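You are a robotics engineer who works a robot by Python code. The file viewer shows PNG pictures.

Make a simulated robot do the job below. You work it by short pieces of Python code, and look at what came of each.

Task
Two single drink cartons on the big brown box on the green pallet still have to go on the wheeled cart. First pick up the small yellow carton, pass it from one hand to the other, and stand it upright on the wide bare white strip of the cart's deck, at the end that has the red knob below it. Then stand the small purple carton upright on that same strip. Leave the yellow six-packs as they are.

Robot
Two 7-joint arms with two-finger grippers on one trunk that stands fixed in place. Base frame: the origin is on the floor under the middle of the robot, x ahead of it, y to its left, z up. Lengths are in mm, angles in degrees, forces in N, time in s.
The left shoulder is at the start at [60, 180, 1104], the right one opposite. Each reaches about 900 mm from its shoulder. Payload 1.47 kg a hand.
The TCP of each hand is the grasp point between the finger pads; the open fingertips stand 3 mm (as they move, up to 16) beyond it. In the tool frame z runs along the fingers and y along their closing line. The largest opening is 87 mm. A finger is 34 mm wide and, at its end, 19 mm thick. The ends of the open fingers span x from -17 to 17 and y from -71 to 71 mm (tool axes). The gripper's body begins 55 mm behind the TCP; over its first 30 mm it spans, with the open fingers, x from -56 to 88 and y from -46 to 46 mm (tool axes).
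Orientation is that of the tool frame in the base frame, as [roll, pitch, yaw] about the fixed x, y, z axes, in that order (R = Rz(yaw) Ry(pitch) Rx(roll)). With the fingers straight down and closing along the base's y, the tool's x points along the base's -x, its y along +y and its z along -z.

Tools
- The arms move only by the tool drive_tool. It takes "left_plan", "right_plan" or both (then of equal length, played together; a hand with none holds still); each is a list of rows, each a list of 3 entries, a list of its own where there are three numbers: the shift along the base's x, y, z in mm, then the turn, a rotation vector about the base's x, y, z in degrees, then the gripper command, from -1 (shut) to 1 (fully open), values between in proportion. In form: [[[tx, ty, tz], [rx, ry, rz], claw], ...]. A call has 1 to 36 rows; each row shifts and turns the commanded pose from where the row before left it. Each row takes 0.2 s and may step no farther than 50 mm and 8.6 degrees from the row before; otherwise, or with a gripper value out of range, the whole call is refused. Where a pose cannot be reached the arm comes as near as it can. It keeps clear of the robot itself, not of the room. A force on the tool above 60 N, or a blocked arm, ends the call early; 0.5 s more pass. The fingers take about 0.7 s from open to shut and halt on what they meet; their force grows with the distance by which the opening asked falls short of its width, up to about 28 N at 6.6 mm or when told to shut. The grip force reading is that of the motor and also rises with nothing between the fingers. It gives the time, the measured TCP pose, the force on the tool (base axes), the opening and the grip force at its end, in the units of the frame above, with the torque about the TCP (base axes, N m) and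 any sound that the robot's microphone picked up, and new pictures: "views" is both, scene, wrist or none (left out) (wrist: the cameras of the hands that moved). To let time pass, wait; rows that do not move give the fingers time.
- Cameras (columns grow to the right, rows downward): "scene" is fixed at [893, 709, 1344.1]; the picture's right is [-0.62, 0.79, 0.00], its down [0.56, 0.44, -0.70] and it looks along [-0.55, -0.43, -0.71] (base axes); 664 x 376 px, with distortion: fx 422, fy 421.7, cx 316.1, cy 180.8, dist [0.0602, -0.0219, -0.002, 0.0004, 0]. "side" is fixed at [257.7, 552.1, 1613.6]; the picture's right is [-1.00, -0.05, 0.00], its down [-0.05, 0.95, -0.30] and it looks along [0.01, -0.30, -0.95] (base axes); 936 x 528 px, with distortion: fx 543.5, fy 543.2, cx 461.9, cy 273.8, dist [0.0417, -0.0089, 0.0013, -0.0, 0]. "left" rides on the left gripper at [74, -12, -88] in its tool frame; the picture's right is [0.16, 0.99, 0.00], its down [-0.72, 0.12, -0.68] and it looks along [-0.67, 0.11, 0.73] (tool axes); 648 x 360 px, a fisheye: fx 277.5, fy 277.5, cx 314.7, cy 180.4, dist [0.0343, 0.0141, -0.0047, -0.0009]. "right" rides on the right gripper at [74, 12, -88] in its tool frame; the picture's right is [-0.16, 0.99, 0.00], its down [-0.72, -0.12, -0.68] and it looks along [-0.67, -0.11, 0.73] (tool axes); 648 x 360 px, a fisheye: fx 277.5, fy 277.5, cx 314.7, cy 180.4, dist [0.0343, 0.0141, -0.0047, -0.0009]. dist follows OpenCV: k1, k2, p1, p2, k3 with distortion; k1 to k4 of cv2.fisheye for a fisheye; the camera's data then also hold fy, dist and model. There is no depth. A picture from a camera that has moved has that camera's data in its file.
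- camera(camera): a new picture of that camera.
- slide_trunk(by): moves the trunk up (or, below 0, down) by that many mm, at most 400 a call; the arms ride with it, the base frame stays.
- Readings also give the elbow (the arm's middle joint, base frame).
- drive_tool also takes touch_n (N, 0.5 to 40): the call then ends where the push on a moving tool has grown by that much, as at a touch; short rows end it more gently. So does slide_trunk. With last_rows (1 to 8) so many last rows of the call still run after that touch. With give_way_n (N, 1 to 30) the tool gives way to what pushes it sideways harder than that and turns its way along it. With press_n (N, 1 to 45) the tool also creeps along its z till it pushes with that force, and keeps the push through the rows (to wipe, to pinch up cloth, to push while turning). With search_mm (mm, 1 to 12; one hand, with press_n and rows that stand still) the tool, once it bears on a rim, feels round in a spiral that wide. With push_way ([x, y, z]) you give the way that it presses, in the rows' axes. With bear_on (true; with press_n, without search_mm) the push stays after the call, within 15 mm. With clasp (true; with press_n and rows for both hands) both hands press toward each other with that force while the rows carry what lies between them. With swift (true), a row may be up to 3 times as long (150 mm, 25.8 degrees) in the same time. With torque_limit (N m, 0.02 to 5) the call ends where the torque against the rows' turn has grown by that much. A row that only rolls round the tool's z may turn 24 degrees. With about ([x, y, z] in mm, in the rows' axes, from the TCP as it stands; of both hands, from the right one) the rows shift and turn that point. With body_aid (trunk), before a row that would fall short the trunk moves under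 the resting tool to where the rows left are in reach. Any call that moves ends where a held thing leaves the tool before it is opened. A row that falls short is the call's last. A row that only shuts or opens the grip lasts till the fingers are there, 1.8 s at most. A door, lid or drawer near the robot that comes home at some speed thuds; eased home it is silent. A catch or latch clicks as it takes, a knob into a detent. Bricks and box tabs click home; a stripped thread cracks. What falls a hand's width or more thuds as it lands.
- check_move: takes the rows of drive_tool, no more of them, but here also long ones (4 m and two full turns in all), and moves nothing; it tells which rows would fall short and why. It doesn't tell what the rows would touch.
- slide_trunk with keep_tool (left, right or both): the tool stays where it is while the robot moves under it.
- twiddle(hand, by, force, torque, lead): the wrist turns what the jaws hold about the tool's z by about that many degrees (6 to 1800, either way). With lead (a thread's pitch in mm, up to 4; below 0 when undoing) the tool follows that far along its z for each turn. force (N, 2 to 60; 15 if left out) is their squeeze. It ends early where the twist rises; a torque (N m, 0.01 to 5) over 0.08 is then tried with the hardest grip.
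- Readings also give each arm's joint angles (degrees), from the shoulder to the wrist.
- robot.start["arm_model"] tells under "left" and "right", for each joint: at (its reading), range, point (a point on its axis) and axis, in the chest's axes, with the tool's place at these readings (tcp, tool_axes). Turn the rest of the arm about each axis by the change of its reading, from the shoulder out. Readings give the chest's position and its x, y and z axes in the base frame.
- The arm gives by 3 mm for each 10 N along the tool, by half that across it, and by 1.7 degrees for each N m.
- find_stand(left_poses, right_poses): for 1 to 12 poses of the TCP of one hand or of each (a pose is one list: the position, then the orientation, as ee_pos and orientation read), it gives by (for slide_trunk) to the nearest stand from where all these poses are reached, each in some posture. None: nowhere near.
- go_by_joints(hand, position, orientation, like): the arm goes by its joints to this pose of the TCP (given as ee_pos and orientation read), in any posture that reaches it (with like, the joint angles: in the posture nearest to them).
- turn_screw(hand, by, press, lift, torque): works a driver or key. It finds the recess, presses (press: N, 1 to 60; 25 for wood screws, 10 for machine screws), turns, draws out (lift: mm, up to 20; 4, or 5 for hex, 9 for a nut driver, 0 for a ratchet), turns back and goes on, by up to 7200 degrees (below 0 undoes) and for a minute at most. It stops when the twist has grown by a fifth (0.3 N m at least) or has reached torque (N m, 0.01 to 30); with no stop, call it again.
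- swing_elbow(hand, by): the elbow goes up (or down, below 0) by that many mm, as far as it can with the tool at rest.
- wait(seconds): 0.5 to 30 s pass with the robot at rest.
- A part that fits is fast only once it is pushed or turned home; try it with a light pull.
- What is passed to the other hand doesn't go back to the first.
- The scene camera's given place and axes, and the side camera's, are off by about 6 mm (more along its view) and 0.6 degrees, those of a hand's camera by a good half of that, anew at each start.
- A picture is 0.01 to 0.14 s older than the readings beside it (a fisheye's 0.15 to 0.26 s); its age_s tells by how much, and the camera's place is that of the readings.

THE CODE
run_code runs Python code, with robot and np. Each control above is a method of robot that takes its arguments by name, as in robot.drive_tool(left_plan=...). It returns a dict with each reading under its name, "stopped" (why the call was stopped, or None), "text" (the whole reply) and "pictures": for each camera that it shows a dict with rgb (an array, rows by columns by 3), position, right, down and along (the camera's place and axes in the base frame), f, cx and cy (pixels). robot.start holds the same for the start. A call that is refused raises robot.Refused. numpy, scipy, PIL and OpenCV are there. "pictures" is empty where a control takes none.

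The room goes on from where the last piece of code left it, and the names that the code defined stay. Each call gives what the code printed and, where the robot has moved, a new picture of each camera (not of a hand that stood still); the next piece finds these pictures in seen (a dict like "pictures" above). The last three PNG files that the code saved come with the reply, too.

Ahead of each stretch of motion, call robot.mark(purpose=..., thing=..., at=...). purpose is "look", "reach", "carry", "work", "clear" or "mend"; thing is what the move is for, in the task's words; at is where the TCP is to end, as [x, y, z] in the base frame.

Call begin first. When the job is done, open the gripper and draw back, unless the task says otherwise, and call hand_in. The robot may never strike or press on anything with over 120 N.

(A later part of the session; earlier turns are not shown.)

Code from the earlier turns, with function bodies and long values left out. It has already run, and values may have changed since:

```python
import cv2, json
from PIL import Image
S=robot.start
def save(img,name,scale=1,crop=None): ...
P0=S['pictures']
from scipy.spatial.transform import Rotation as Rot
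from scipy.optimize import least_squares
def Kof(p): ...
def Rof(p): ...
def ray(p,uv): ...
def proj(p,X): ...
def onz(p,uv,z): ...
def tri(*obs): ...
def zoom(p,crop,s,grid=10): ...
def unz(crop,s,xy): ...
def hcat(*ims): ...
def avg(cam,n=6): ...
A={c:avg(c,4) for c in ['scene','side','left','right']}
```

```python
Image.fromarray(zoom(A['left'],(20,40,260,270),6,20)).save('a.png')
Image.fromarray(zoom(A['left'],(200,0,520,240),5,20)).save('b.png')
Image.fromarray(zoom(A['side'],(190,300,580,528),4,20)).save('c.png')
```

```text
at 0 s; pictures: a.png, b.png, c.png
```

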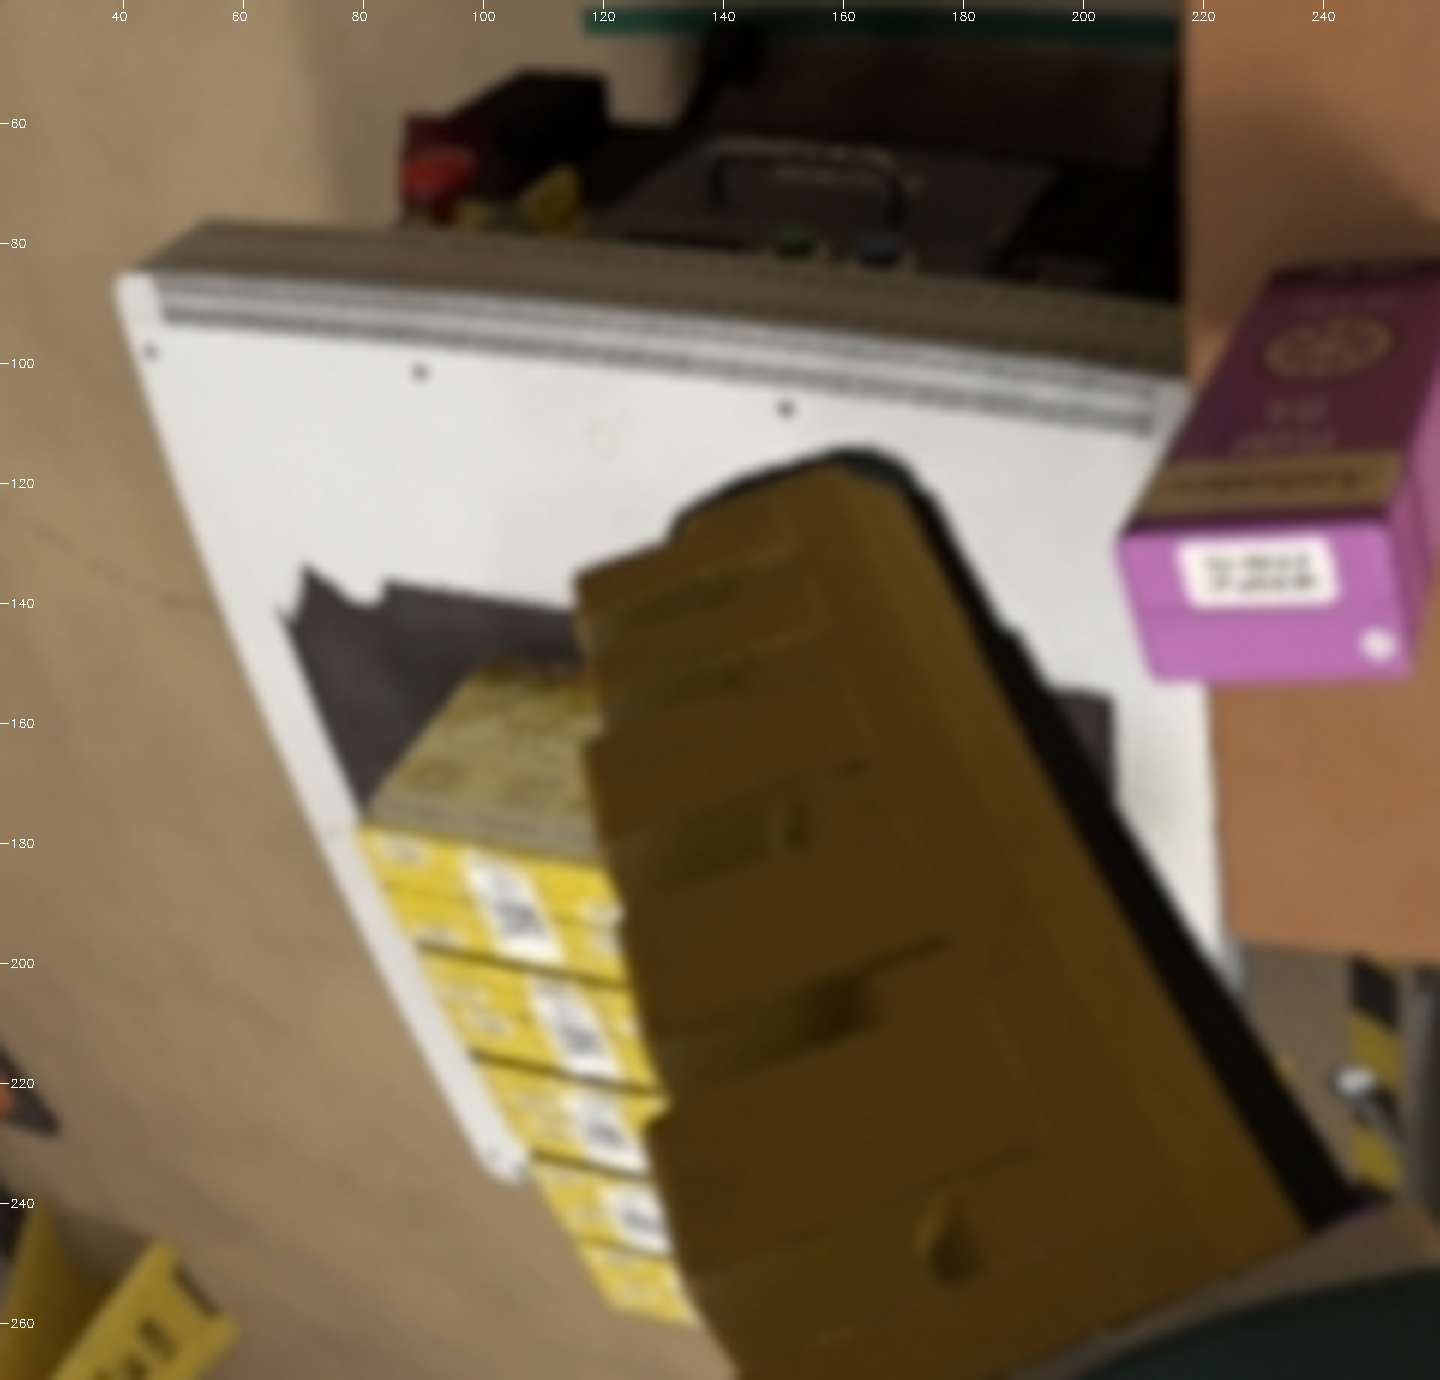

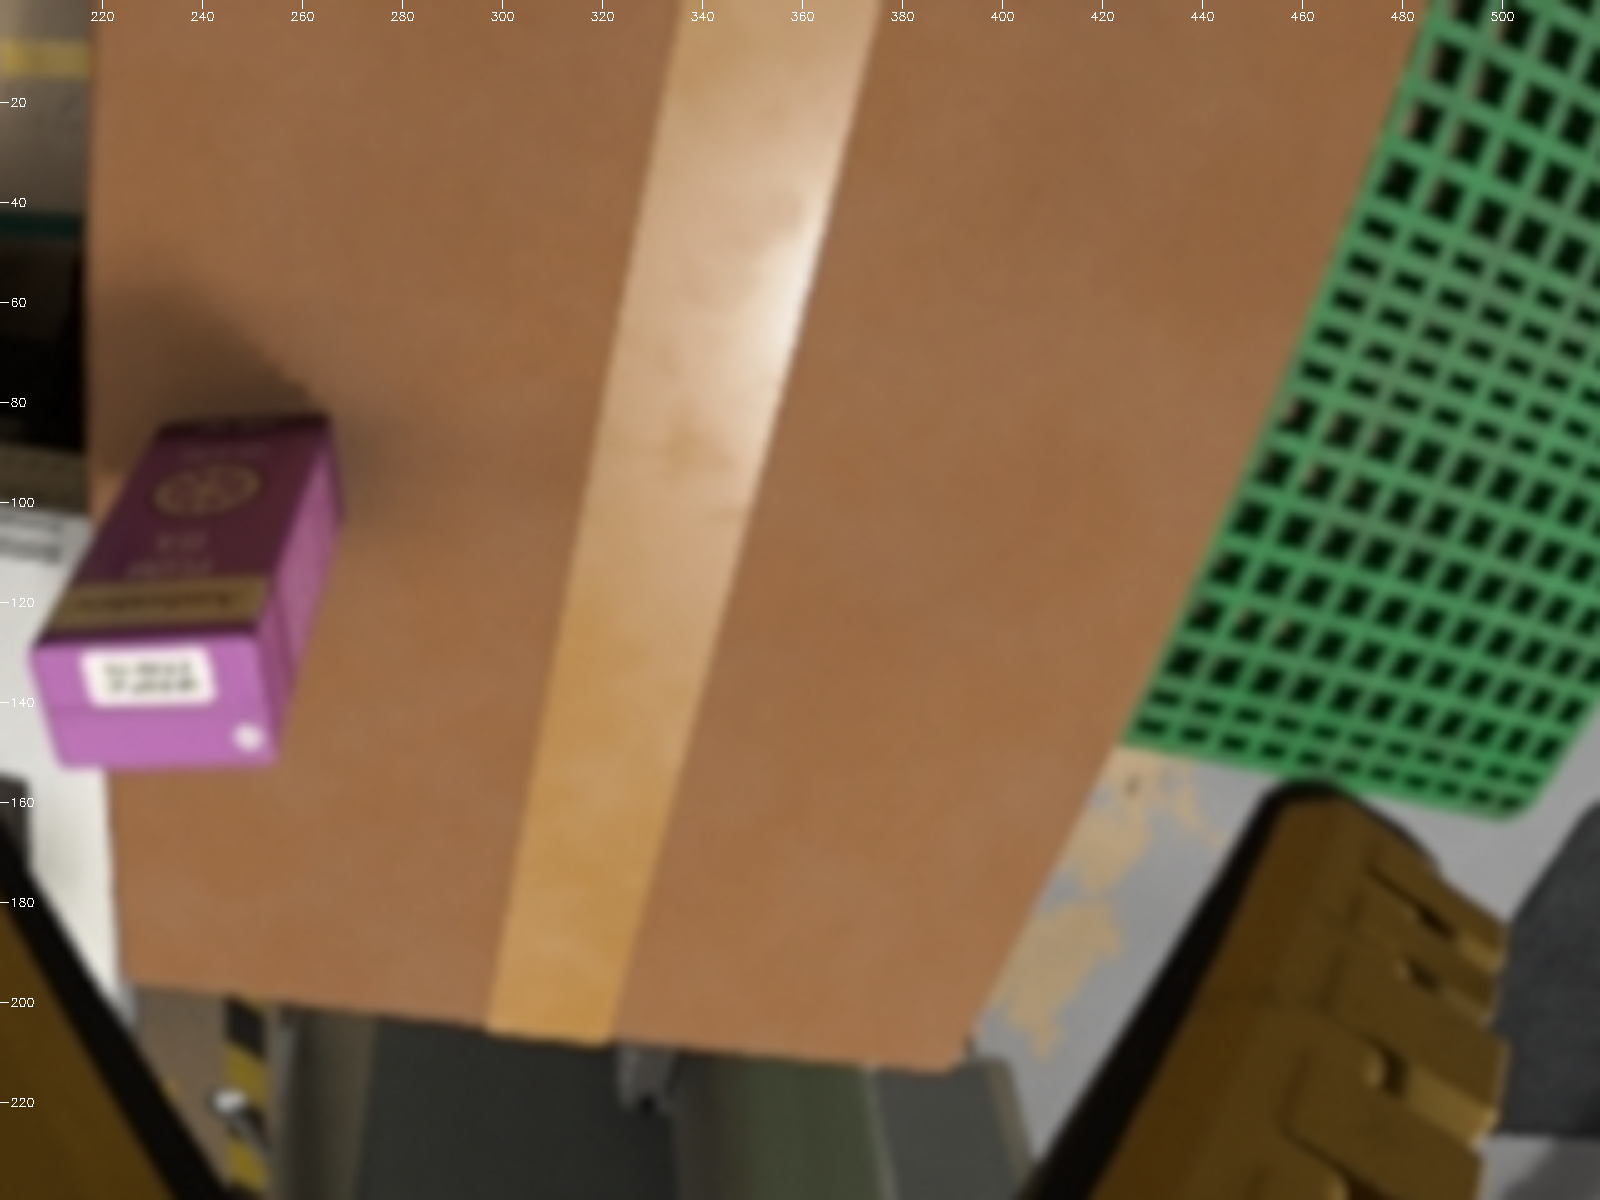

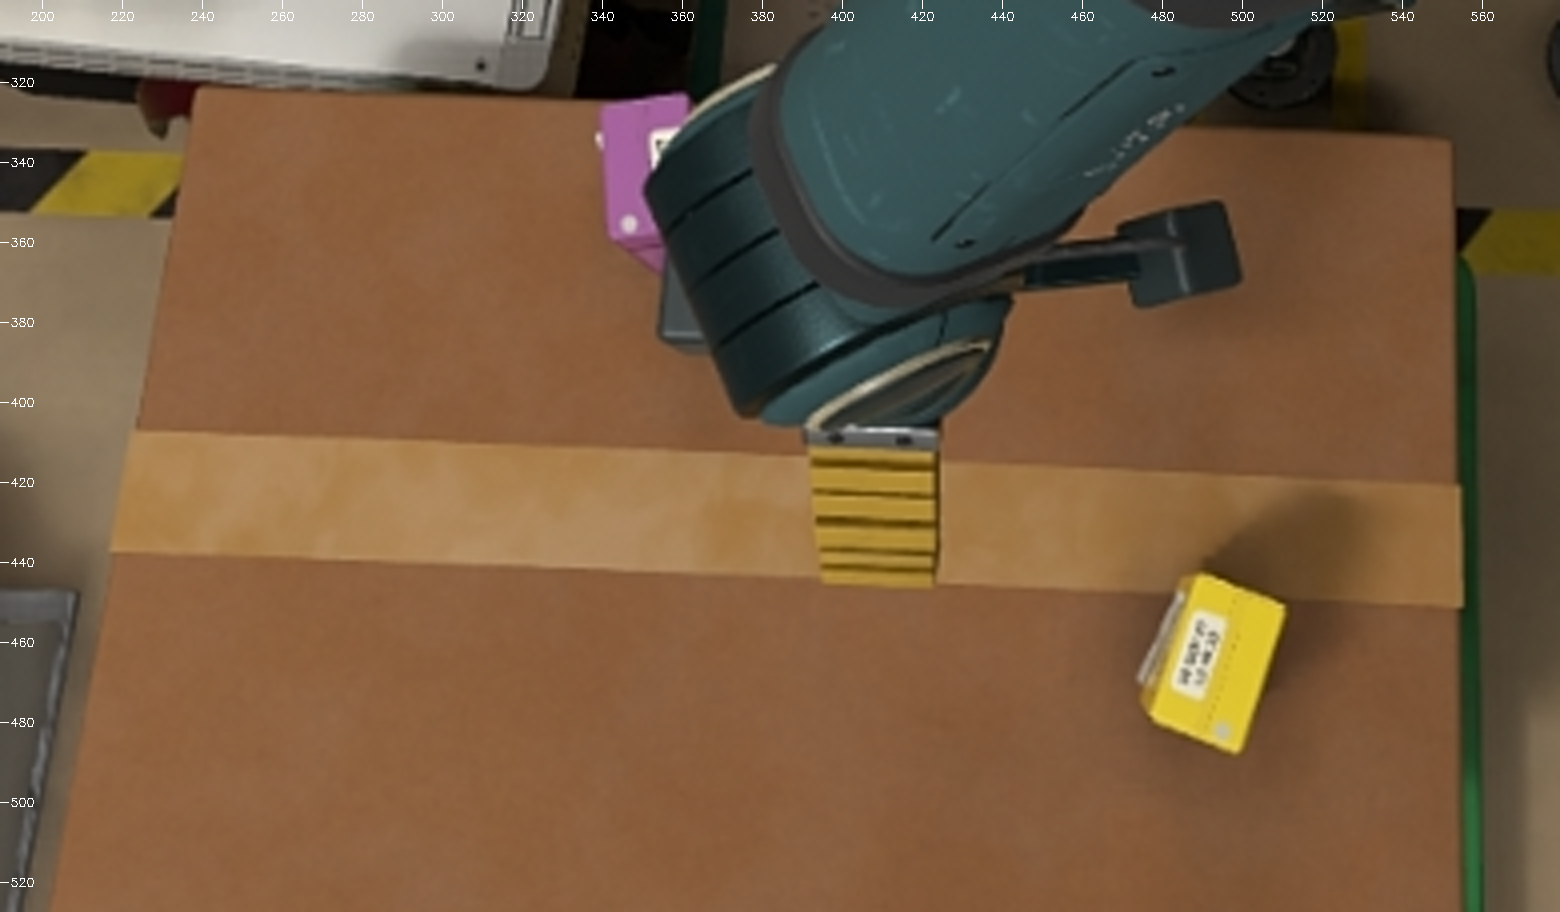

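```python
obs=[]  # (view, name, uv)
def add(view,crop,s,d,off=0):
    for k,xy in d.items(): obs.append((view,k,unz(crop,s,(xy[0]-off,xy[1]))))
# carton corners: name = colour, sx (straw side +1), sy, top/bottom
add('scene',(435,135),10,{'Y+-t':(280,187),'Y--t':(397,116),'Y-+t':(617,268),'Y++t':(492,342),'ydot':(566,268),'Y+-b':(141,605),'Y++b':(328,765),'Y-+b':(440,690)})
add('side',(455,425),10,{'Y+-t':(1143,178),'Y--t':(1368,262),'Y-+t':(1252,640),'Y++t':(1022,548),'ydot':(1205,578)},800)
add('scene',(300,165),10,{'P+-t':(228,205),'P--t':(308,92),'P-+t':(567,190),'P++t':(487,311),'pdot':(482,270),'P+-b':(228,630),'P++b':(458,722),'P-+b':(527,610)})
add('left',(195,75),9,{'P--t':(897,490),'P-+t':(1305,467),'P++t':(1345,700),'P+-t':(950,712),'pdot':(1291,652),'P--b':(1135,90),'P-+b':(1440,68),'P++b':(1468,250)},800)
add('side',(310,300),10,{'P+-t':(300,262),'P--t':(520,230),'P++t':(322,600),'pdot':(373,560)})
add('scene',(0,160),6,{'d1':(726,129),'d2':(956,318),'d3':(1239,553),'dring':(1040,469),'dtip':(565,342),'dtip2':(627,408),'dmat':(1215,995),'b1':(1436,808),'k1':(490,341),'k2':(1057,838)})
add('right',(160,0),5,{'d1':(123,262),'d2':(546,172),'d3':(1053,116),'d4':(1492,121),'dring':(804,202),'dtip':(338,482),'dtip2':(455,469),'dmat':(1381,402),'d5':(328,842),'k1':(565,690),'k2':(1457,593)})
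add('side',(200,70),5,{'d1':(746,137),'d2':(690,464),'d3':(625,846),'d4':(551,1231),'dring':(604,646),'dtip':(487,231),'dtip2':(462,324),'dmat':(286,1126),'d5':(105,73),'k1':(260,270),'k2':(121,997)})
add('left',(20,40),6,{'d1':(150,351),'d2':(420,372),'d3':(786,409),'dring':(603,439),'dtip':(305,564),'dtip2':(385,580),'dmat':(1115,693),'k1':(358,826)})
add('left',(200,0),5,{'b1':(124,982),'bt1':(487,1030),'bt2':(608,1044)})
add('side',(190,300),4,{'b1':(197,87),'bt1':(133,431),'bt2':(110,550),'b2':(1451,140),'bt3':(1461,486)})
add('scene',(0,0),2.5,{'bt1':(759,862),'bt2':(817,910),'b2':(998,338),'bt3':(1137,399)})
views={k:A[k] for k in A}
viewcam={k:k for k in A}
def corr(p,e):
    q=dict(p); R=Rof(p); q['position']=np.array(p['position'])+R.T@e[:3]
    R2=Rot.from_rotvec(np.radians(e[3:6])).as_matrix()@R
    q['right'],q['down'],q['along']=R2; return q
cams=['scene','side','left','right']
def corner(c,dims,zb,n):
    sx=1 if n[1]=='+' else -1; sy=1 if n[2]=='+' else -1
    a=np.radians(c[2]); u=np.array([np.cos(a),np.sin(a)]); v=np.array([-np.sin(a),np.cos(a)])
    xy=c[:2]+u*sx*dims[0]/2+v*sy*dims[1]/2
    return np.array([xy[0],xy[1],zb+(dims[2] if n[3]=='t' else 0)])
def BA():
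    free=sorted({n for v,n,uv in obs if n[0] not in 'YP'})
    X0=[tri(*[(views[v],uv) for v,m,uv in obs if m==n])[0] for n in free]
    x0=np.concatenate([np.zeros(24),[220,580,-15],[430,410,10],[33,52,120],[33,52,120],[680,520],np.ravel(X0)])
    def un(x):
        E={c:x[6*i:6*i+6] for i,c in enumerate(cams)}
        return E,x[24:27],x[27:30],x[30:33],x[33:36],x[36],x[37],dict(zip(free,x[38:].reshape(-1,3)))
    def res(x):
        E,Y,Pp,dy,dp,zb,zd,F=un(x); r=[]
        V={v:corr(views[v],E[viewcam[v]]) for v in views}
        for v,n,uv in obs:
            X=corner(Y,dy,zb,n) if n[0]=='Y' else corner(Pp,dp,zb,n) if n[0]=='P' else F[n]
            r+=list((proj(V[v],X)[0]-uv)/0.5)
        for c in cams:
            s=np.array([3.5,3.5,6,.35,.35,.35]) if c in('scene','side') else np.array([2,2,3,.2,.2,.2])
            r+=list(E[c]/s)
        for n in free:
            if n[0]=='d': r.append((F[n][2]-zd)/1.)
            if n[0]=='b': r.append((F[n][2]-zb)/1.)
        r.append((F['ydot'][2]-zb-dy[2])/.5); r.append((F['pdot'][2]-zb-dp[2])/.5)
        return np.array(r)
    s=least_squares(res,x0,loss='soft_l1',f_scale=2)
    sd=np.sqrt(np.diag(np.linalg.inv(s.jac.T@s.jac)))
    print('rms',np.sqrt(np.mean(s.fun[:2*len(obs)]**2))*.5,'sd',sd[24:38])
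    return un(s.x)
E,Y,Pp,dY,dP,zb,zd,F=BA()
print(E);print('Y',Y,dY,'P',Pp,dP,'zb',zb,'zd',zd)
for k in F: print(k,F[k])
```

```text
rms 0.23789662399560102 sd [2.14 2.06 0.54 1.86 1.56 0.43 0.63 0.63 1.19 0.51 0.52 1.06 2.92 4.11]
{'scene': array([-1.28,  1.97, 12.91,  0.52,  0.01, -0.23]), 'side': array([ 4.02,  0.87, -1.73, -0.17, -0.41, -0.35]), 'left': array([ 0.22, -0.18, -2.2 , -0.08, -0.18,  0.12]), 'right': array([ 0.4 ,  1.84,  2.12,  0.15,  0.05, -0.13])}
Y [200.44 575.3  -17.53] [ 35.36  54.57 127.17] P [430.31 399.92   9.99] [ 34.72  54.1  127.02] zb 631.5020070767728 zd 453.26112566018355
b1 [666.62 348.67 630.67]
b2 [ 91.15 350.31 631.3 ]
bt1 [667.39 501.33 631.66]
bt2 [668.2  551.02 631.59]
bt3 [ 88.89 502.73 631.03]
d1 [ 562.42 -266.11  453.21]
d2 [570.44 -83.19 453.39]
d3 [578.8  112.24 453.22]
d4 [589.45 293.55 453.31]
d5 [ 882.15 -286.02  453.24]
dmat [712.38 250.13 452.97]
dring [600.65  12.87 453.02]
dtip [ 683.39 -206.55  453.44]
dtip2 [ 688.55 -153.    453.54]
k1 [729.99 -97.38 580.85]
k2 [733.62 234.58 580.83]
pdot [435.76 422.88 758.63]
ydot [198.7  598.88 758.77]
at 0 s; pictures: none, as the robot has not moved
```

```python
def Rm(o): return Rot.from_euler('xyz',o,degrees=True).as_matrix()
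V={c:corr(A[c],E[c]) for c in cams}
def totool(p,uv,pos,ori,x=17):
    o,d=ray(p,uv);R=Rm(ori);o=R.T@(o-np.array(pos));d=R.T@d
    return o+d*(x-o[0])/d[0]
for uv in [(168,155),(180,175),(195,200),(210,225),(226,250),(464,110),(455,122),(440,148),(420,182),(400,215),(387,237)]:
    print(uv,totool(V['right'],uv,S['right_ee_pos'],S['right_orientation']),totool(V['right'],uv,S['right_ee_pos'],S['right_orientation'],-17))
Image.fromarray(zoom(A['right'],(100,80,548,360),4,20)).save('a.png')
Image.fromarray(hcat(zoom(A['scene'],(370,0,490,130),7,20),zoom(A['scene'],(75,0,195,100),7,20))).save('b.png')
Image.fromarray(zoom(A['side'],(210,0,370,120),8,20)).save('c.png')
```

```text
(168, 155) [ 17.   -59.2   -3.22] [ -17.   -103.88   50.49]
(180, 175) [ 17.   -46.71 -18.07] [-17.   -83.49  26.24]
(195, 200) [ 17.   -35.28 -31.98] [-17.   -64.82   3.54]
(210, 225) [ 17.   -26.74 -42.67] [-17.   -50.89 -13.92]
(226, 250) [ 17.   -19.78 -51.33] [-17.   -39.53 -28.06]
(464, 110) [17.   61.19  0.51] [-17.    92.67  56.59]
(455, 122) [17.   53.9  -7.32] [-17.    80.77  43.79]
(440, 148) [ 17.    42.82 -21.27] [-17.    62.67  21.01]
(420, 182) [ 17.    32.05 -35.09] [-17.    45.1   -1.54]
(400, 215) [ 17.    24.05 -45.57] [-17.    32.04 -18.65]
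(387, 237) [ 17.    19.74 -51.56] [-17.    25.   -28.43]
at 0 s; pictures: a.png, b.png, c.png
```

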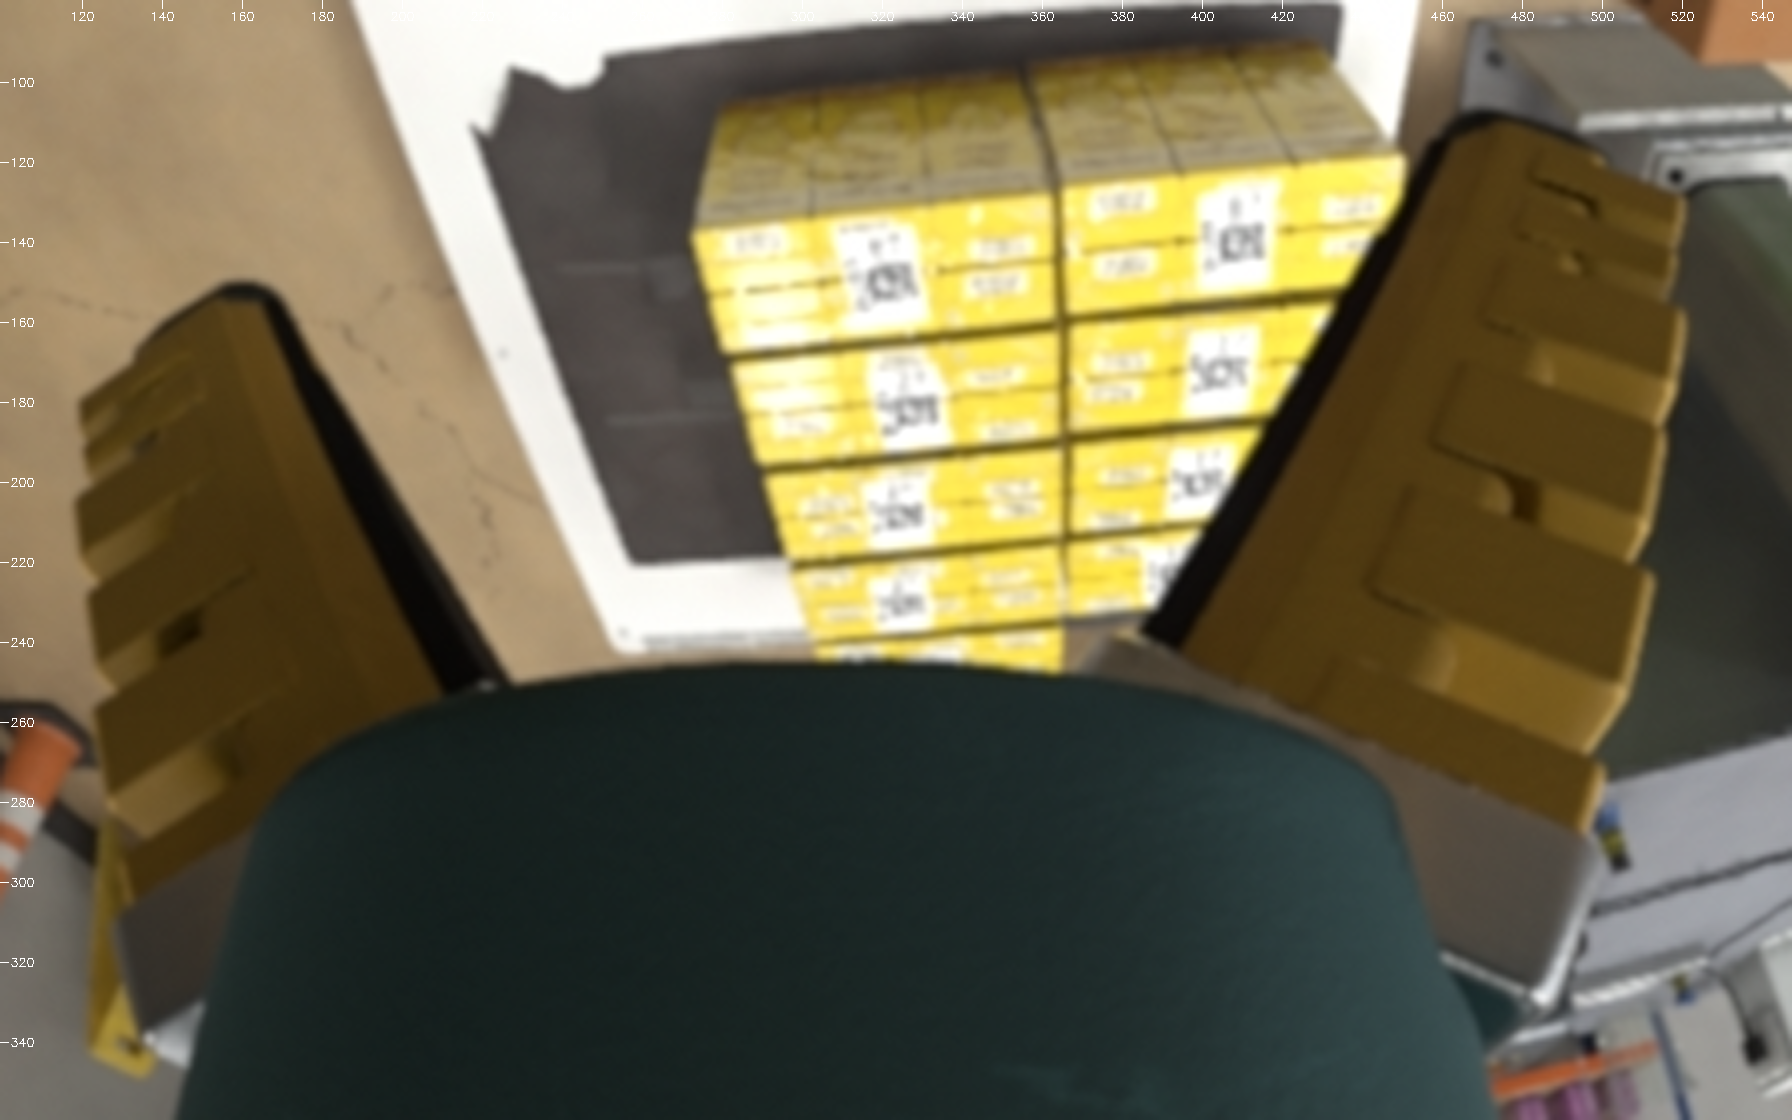

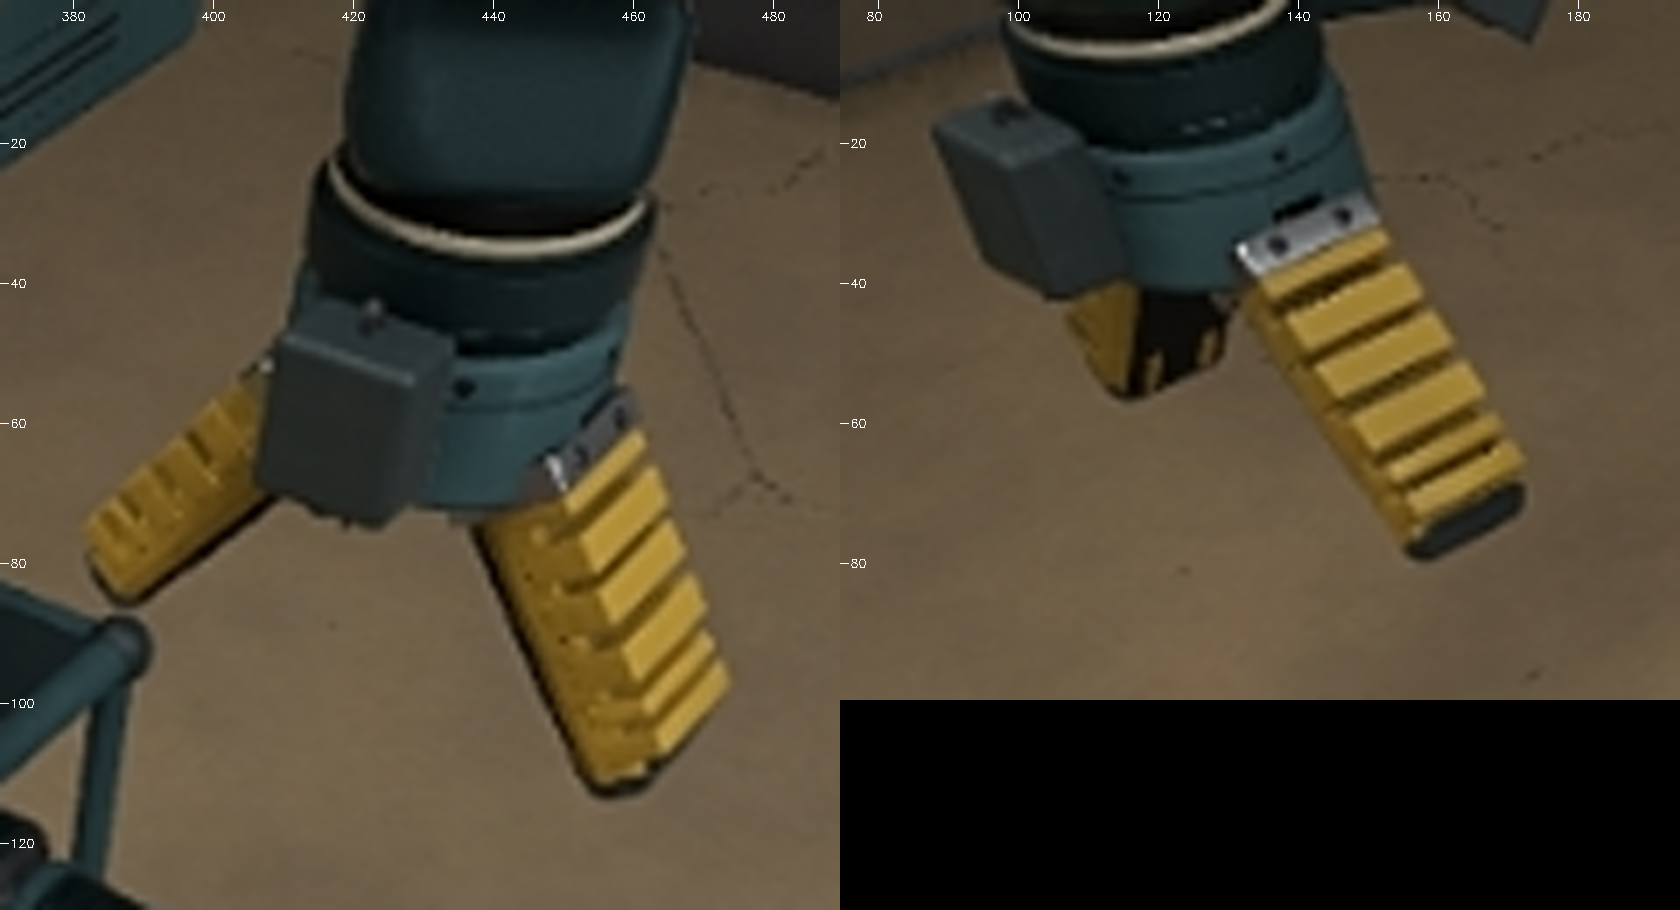

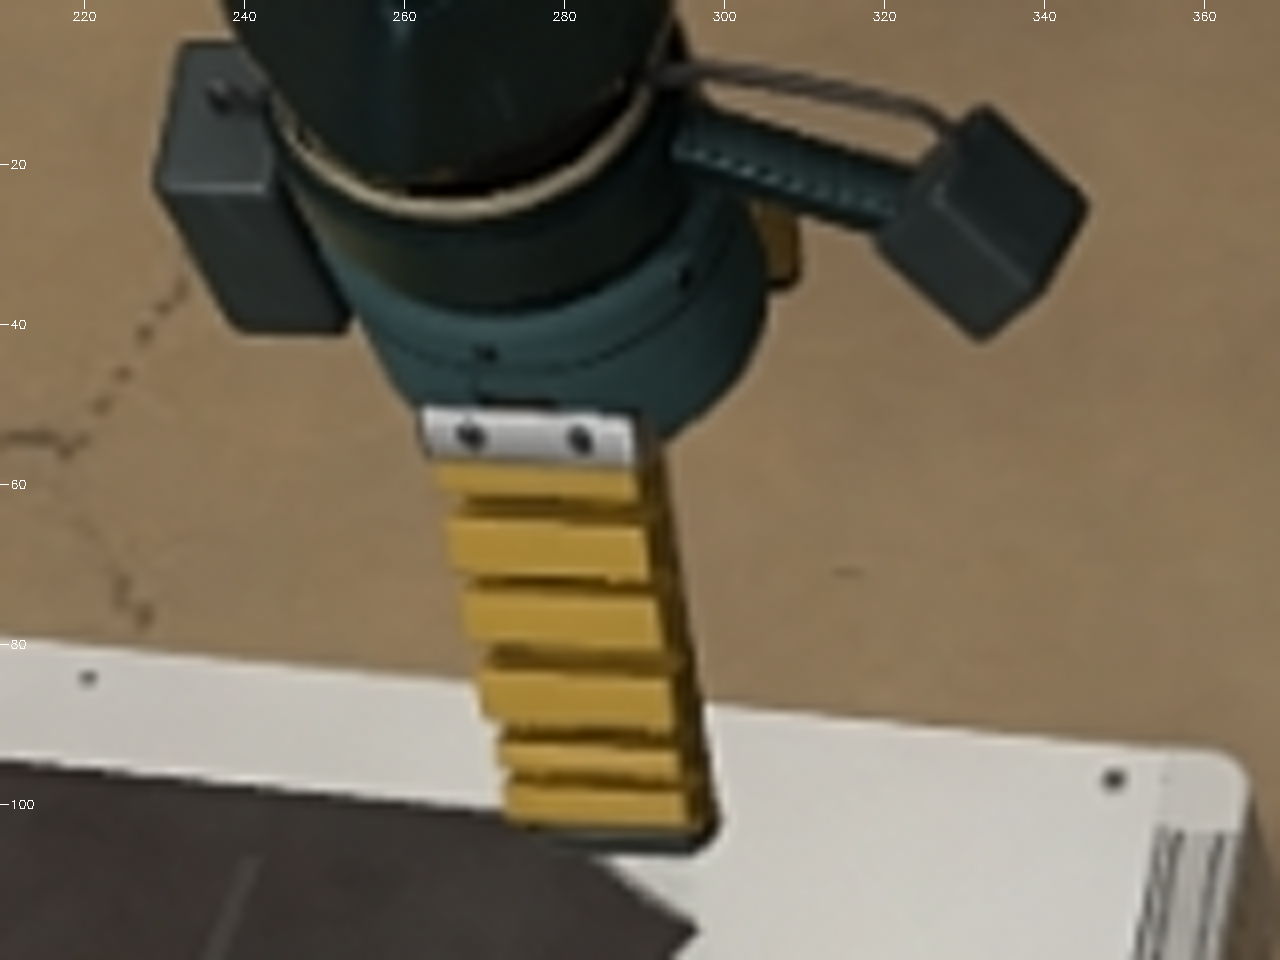

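```python
c=(200,70)
for n,xy in {'edge1':(825,170),'edge2':(735,650),'edge3':(637,1200),'rail1':(772,170),'rail2':(685,650),'rail3':(583,1195),'mat1':(462,326),'mat2':(385,680),'mat3':(290,1110),'pack1':(360,425),'pack2':(238,1085)}.items():
    print(n,onz(V['side'],unz(c,5,xy),zd))
print('knob',tri((V['side'],unz(c,5,(845,468))),(V['right'],unz((160,0),5,(425,45))),(V['left'],unz((20,40),6,(438,170)))))
AM=S['arm_model']
def fk(hand,q,chest=None):
    m=AM[hand]; chest=np.array(S['chest position']) if chest is None else np.array(chest)
    R=np.eye(3);t=np.zeros(3);pts=[]
    for i in range(7):
        p=np.array(m['point'][i]);a=np.array(m['axis'][i]);pts.append(R@p+t+chest)
        Ri=Rot.from_rotvec(a/np.linalg.norm(a)*np.radians(q[i]-m['at'][i])).as_matrix()
        t=t+R@(p-Ri@p);R=R@Ri
    return R@np.array(m['tcp'])+t+chest,R@np.array(m['tool_axes']).T,np.array(pts)
def Rz(a): return Rot.from_euler('z',a,degrees=True).as_matrix()
def Ry(a): return Rot.from_euler('y',a,degrees=True).as_matrix()
RD=np.diag([-1.,1,-1])
def down(yaw): return Rz(yaw)@RD
def side(yaw,tilt): return Rz(yaw)@Ry(-(90-tilt))@RD
def eul(R): return Rot.from_matrix(R).as_euler('xyz',degrees=True)
def rows_from(poses,p0,R0):
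    rows=[];p=np.array(p0,float);R=R0
    for q,Q,g in poses:
        rows.append([[float(v) for v in np.array(q)-p],[float(v) for v in Rot.from_matrix(Q@R.T).as_rotvec(degrees=True)],float(g)]);p=np.array(q,float);R=Q
    return rows
st=S
def pose(h): return np.array(st[h+'_ee_pos'],float),Rm(st[h+'_orientation'])
r=robot.check_move(left_plan=rows_from([((200,575,820),down(72.5),1),((200,575,748),down(72.5),1),((200,575,810),down(72.5),1),((330,320,820),down(55),1),((580,110,720),down(30),1)],*pose('left')),
  right_plan=rows_from([(pose('right')[0],pose('right')[1],1)]*3+[((500,-20,800),side(15,45),1),((490,58,690),side(30,8),1)],*pose('right')))
print(r)
r=robot.check_move(right_plan=rows_from([((490,58,690),side(30,8),1),((565,101,678),side(30,8),1),((595,-130,580),side(0,8),1),((595,-130,528),side(0,8),1),((500,-130,560),side(0,8),1)],*pose('right')))
print(r['text'])
```

```text
edge1 [ 521.57 -248.71  453.26]
edge2 [539.39  13.01 453.26]
edge3 [554.36 278.21 453.26]
rail1 [ 547.68 -247.42  453.26]
rail2 [562.6   14.05 453.26]
rail3 [578.09 276.9  453.26]
mat1 [ 688.36 -152.51  453.26]
mat2 [699.1   35.58 453.26]
mat3 [710.82 243.6  453.26]
pack1 [729.55 -96.43 453.26]
pack2 [735.26 233.1  453.26]
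knob (array([ 520.8 , -146.15,  339.39]), [0.7, 0.6, 0.3])
{'stopped': None, 'text': 'every row is in reach', 'every row is in reach': '', 'pictures': {}}
every row is in reach
at 0 s; pictures: scene, side
```

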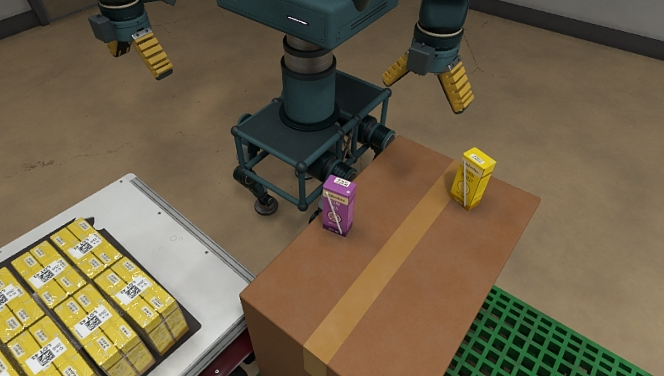

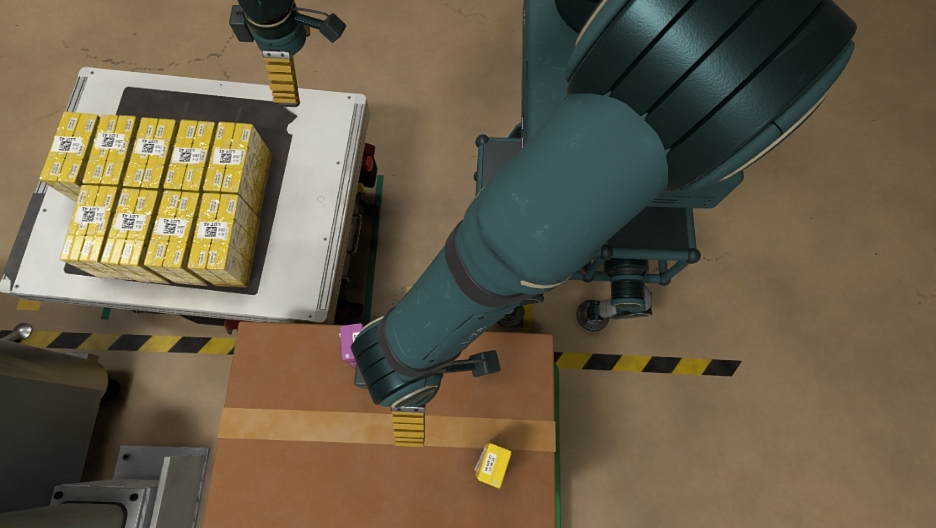

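```python
from scipy.spatial.transform import Slerp
from scipy.interpolate import PchipInterpolator
grip={'left':1.,'right':1.}
def path(h,wps,n=None,vmax=40,wmax=7.5,start=None,ease=True):
    p0,R0=pose(h) if start is None else start
    P=np.array([p0]+[w[0] for w in wps],float);Rs=Rot.from_matrix(np.array([R0]+[w[1] for w in wps]));G=[grip[h]]+[w[2] for w in wps]
    seg=[max(np.linalg.norm(P[i+1]-P[i])/vmax,np.degrees((Rs[i+1]*Rs[i].inv()).magnitude())/wmax,1e-3) for i in range(len(wps))]
    T=np.r_[0,np.cumsum(seg)];f=PchipInterpolator(T,P);sl=Slerp(T,Rs)
    if n is None: n=max(2,int(np.ceil(T[-1]+1.6)))
    w=np.ones(n)
    if ease and n>=5: w[[0,-1]]=.4;w[[1,-2]]=.8
    elif ease and n>=3: w[[0,-1]]=.6
    t=np.clip(np.cumsum(w)/w.sum()*T[-1],0,T[-1])
    return [(f(x),sl(x).as_matrix(),float(np.interp(x,T,G))) for x in t]
def show(r):
    print('t',r['t'],'stopped',r['stopped'])
    for h in('left','right'):
        print(h,r[h+'_ee_pos'],r[h+'_orientation'],'F',r[h+'_contact_force'],'M',r[h+'_moment'],'gap',r[h+'_finger_gap'],r[h+'_finger_force'],'q',r[h+'_joint angles'],'elbow',r[h+'_elbow'])
    print('chest',r['chest position'],{k:r[k] for k in r if k not in S})
def run(L=None,R=None,**kw):
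    global st
    a={}
    if L: a['left_plan']=rows_from(L,*pose('left'))
    if R: a['right_plan']=rows_from(R,*pose('right'))
    r=robot.drive_tool(**a,**kw); st=r
    if L: grip['left']=L[-1][2]
    if R: grip['right']=R[-1][2]
    show(r); return r
tgt=[200.4,575.3,800]
L=path('left',[(tgt,down(72.5),0.55)])
print(len(L),robot.check_move(left_plan=rows_from(L,*pose('left')))['text'])
robot.mark(purpose='reach',thing='small yellow carton',at=tgt)
r=run(L)
```

```text
12 every row is in reach
t 2.9 stopped None
left [199.1, 574.5, 800.4] [-179.8, 0.1, -107.6] F [0.3, -0.2, -0.9] M [0.01, -0.06, -0.05] gap 69.4 2.8 q [59.6, 31.8, -14.3, 116.4, 4.8, 13.6, -2.5] elbow [164.5, 464.4, 1309.5]
right [532.5, 12.3, 912.9] [-180.0, 0.1, 179.9] F [0.3, -0.2, 0.8] M [0.01, 0.0, -0.01] gap 86.8 0.1 q [-26.3, 50.3, -7.3, 99.3, -20.6, 39.9, 38.2] elbow [335.5, -127.7, 1341.0]
chest [30.1, -0.3, 1103.3] {"left joints allow a turn about the tool's z of": [230.0, -230.0]}
at 3 s; pictures: scene, left, side
```

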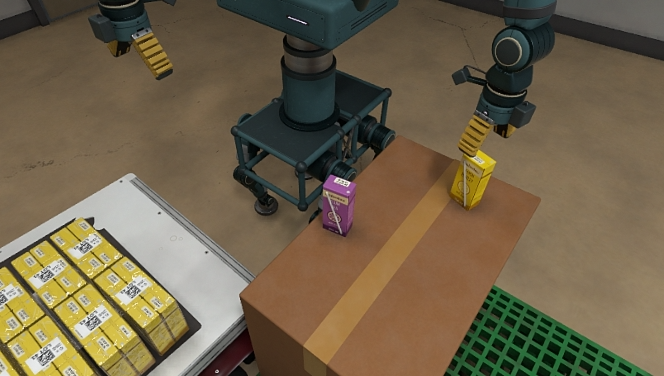

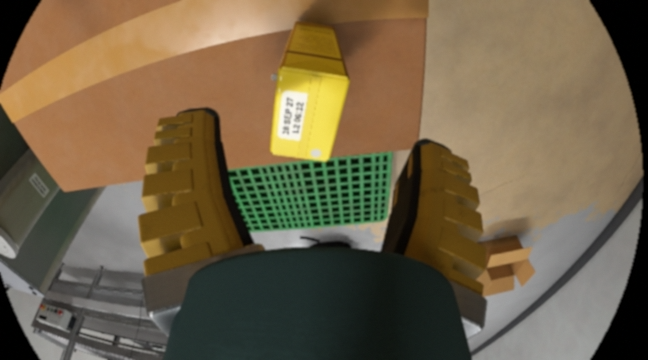

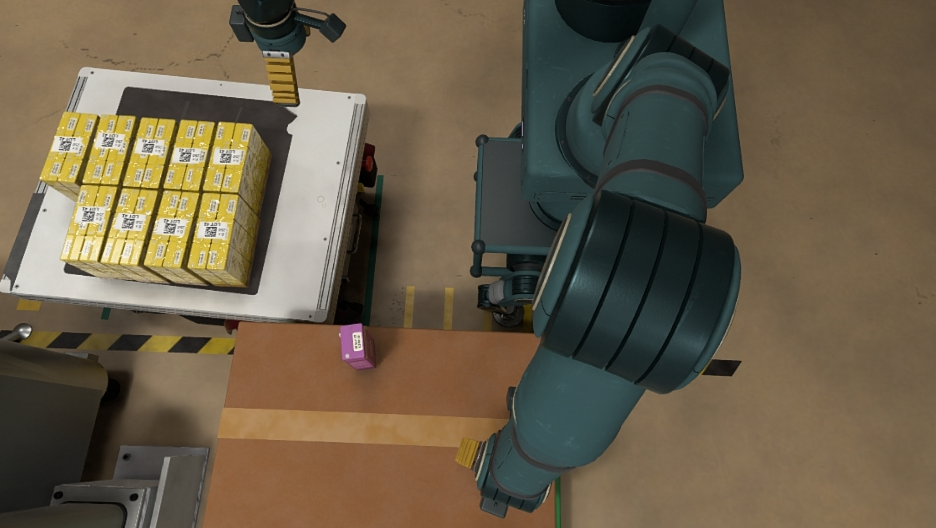

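```python
L1=avg('left',3)
def boxpts(c,dims,z0): return {n:corner(np.array(c),dims,z0,'Y'+n) for n in [a+b+t for a in '+-' for b in '+-' for t in 'tb']}
def overlay(p,crop,s,pts,col=(255,0,0)):
    im=zoom(p,crop,s,20)
    for n,X in pts.items():
        u,v=proj(p,X)[0];q=(int(round((u-crop[0]+.5)*s)),int(round((v-crop[1]+.5)*s)));cv2.circle(im,q,3,col,-1);cv2.putText(im,n,(q[0]+5,q[1]),0,.4,col,1)
    return im
p=corr(L1,E['left'])
Image.fromarray(overlay(p,(240,0,380,180),6,boxpts(Y,dY,zb))).save('a.png')
Image.fromarray(zoom(L1,(120,80,520,360),4,20)).save('b.png')
for uv in [(215,110),(219,125),(222,150),(229,180),(241,215),(254,245),(417,142),(408,160),(398,185),(390,215),(382,250)]:
    print(uv,totool(p,uv,st['left_ee_pos'],st['left_orientation']),totool(p,uv,st['left_ee_pos'],st['left_orientation'],-17))
```

```text
(215, 110) [ 17.   -46.97  14.22] [-17.   -65.87  72.39]
(219, 125) [ 17.   -41.91   2.83] [-17.   -57.95  54.57]
(222, 150) [ 17.   -36.48 -12.78] [-17.   -49.45  30.13]
(229, 180) [ 17.   -30.52 -27.22] [-17.   -40.12   7.53]
(241, 215) [ 17.   -24.21 -40.36] [-17.   -30.24 -13.04]
(254, 245) [ 17.   -19.23 -49.6 ] [-17.   -22.45 -27.5 ]
(417, 142) [17.   43.43 11.37] [-17.    75.63  67.93]
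(408, 160) [17.   34.53 -3.76] [-17.    61.7   44.24]
(398, 185) [ 17.    26.19 -19.76] [-17.    48.64  19.2 ]
(390, 215) [ 17.    20.11 -34.3 ] [-17.    39.13  -3.55]
(382, 250) [ 17.    15.18 -47.57] [-17.    31.41 -24.33]
at 3 s; pictures: a.png, b.png
```

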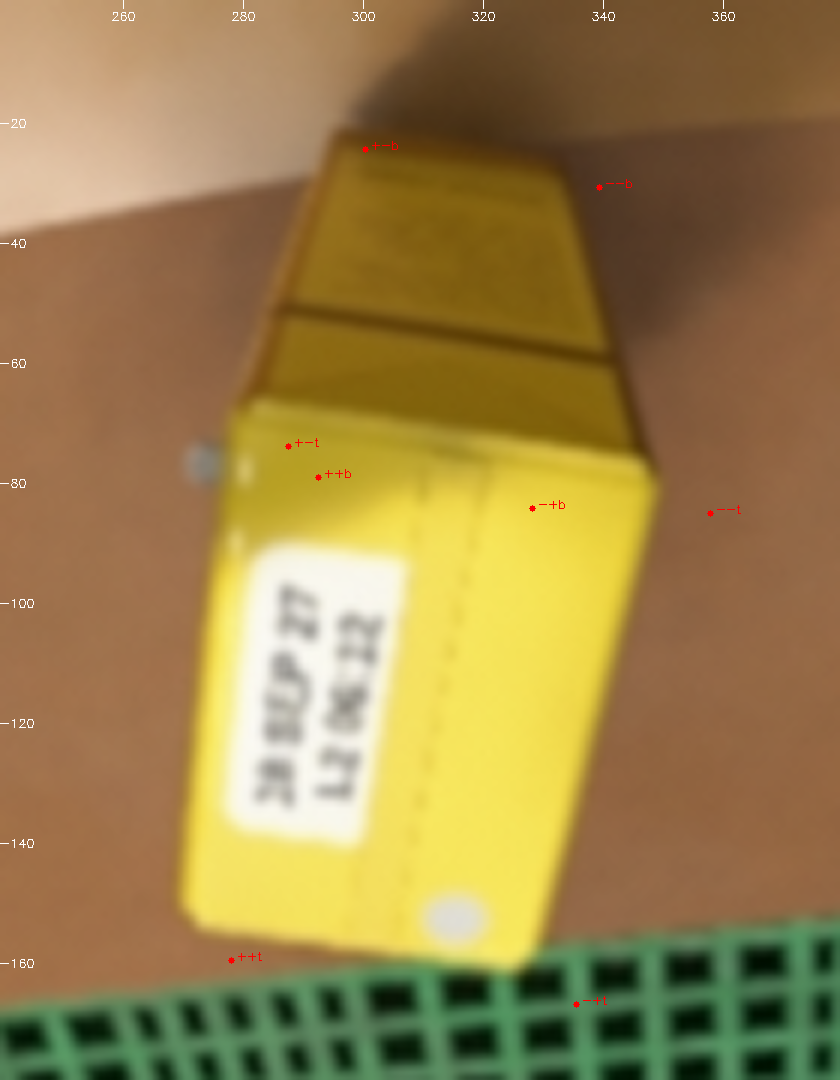

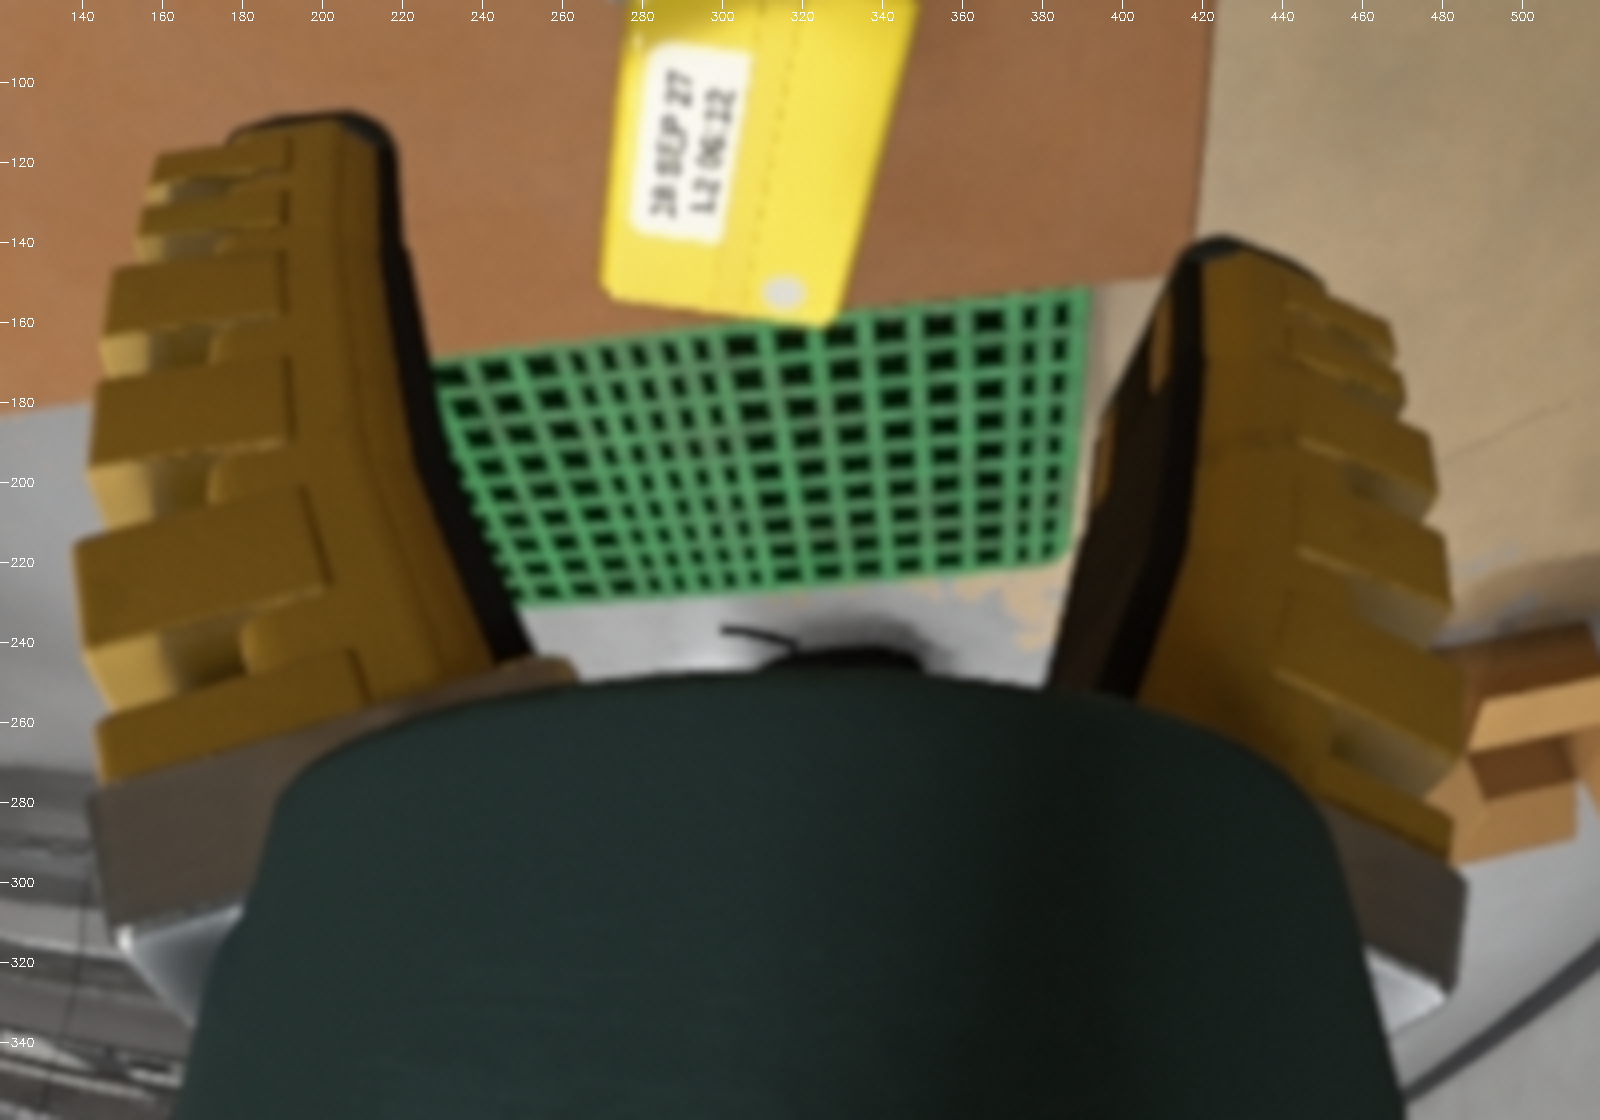

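```python
views['L1']=L1;viewcam['L1']='left'
add('L1',(240,0),6,{'Y+-t':(235,395),'Y--t':(662,462),'Y-+t':(533,977),'Y++t':(177,925),'ydot':(456,918),'Y+-b':(333,125),'Y--b':(562,158)})
E,Y,Pp,dY,dP,zb,zd,F=BA()
print(E);print('Y',Y,dY,'P',Pp,dP,'zb',zb,'zd',zd)
for k in F: print(k,F[k])
V={c:corr(A[c],E[c]) for c in cams}
p=corr(L1,E['left'])
Image.fromarray(overlay(p,(240,0,380,180),6,boxpts(Y,dY,zb))).save('a.png')
for xy in [(378,150),(383,250),(415,470),(1200,280),(1205,360),(1187,545)]:
    print(xy,totool(p,unz((120,80),4,xy),st['left_ee_pos'],st['left_orientation']))
```

```text
rms 0.2708471389322502 sd [0.69 1.07 0.27 1.17 0.87 0.43 0.37 0.54 1.12 0.49 0.5  0.98 2.98 4.11]
{'scene': array([-2.84,  2.57, 14.13,  0.61,  0.03, -0.25]), 'side': array([-0.15,  1.51,  2.35, -0.17, -0.39, -0.4 ]), 'left': array([-0.58,  3.28,  1.18, -0.13, -0.19,  0.07]), 'right': array([ 1.42,  2.73,  4.65,  0.25, -0.01, -0.19])}
Y [205.62 574.69 -17.85] [ 35.16  54.66 126.62] P [434.13 400.22   9.93] [ 34.54  53.86 126.67] zb 632.5121172432357 zd 454.1037776095028
b1 [669.34 349.02 631.66]
b2 [ 96.83 350.97 632.22]
bt1 [670.13 500.99 632.73]
bt2 [670.93 550.46 632.68]
bt3 [ 94.65 502.61 631.98]
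d1 [ 565.6  -263.65  454.  ]
d2 [573.65 -81.46 454.19]
d3 [582.05 113.29 454.06]
d4 [592.77 294.   454.21]
d5 [ 884.28 -283.73  454.1 ]
dmat [715.19 250.71 453.95]
dring [603.79  14.25 453.85]
dtip [ 686.18 -204.44  454.23]
dtip2 [ 691.34 -151.09  454.35]
k1 [732.52 -95.76 581.26]
k2 [736.13 235.14 581.65]
pdot [439.56 423.06 759.29]
ydot [203.74 598.16 759.2 ]
(378, 150) [ 17.   -43.02   0.82]
(383, 250) [ 17.   -37.96 -14.85]
(415, 470) [ 17.   -29.21 -38.75]
(1200, 280) [17.   38.33 -2.02]
(1205, 360) [ 17.    34.65 -15.14]
(1187, 545) [ 17.    26.12 -37.93]
at 3 s; pictures: a.png
```

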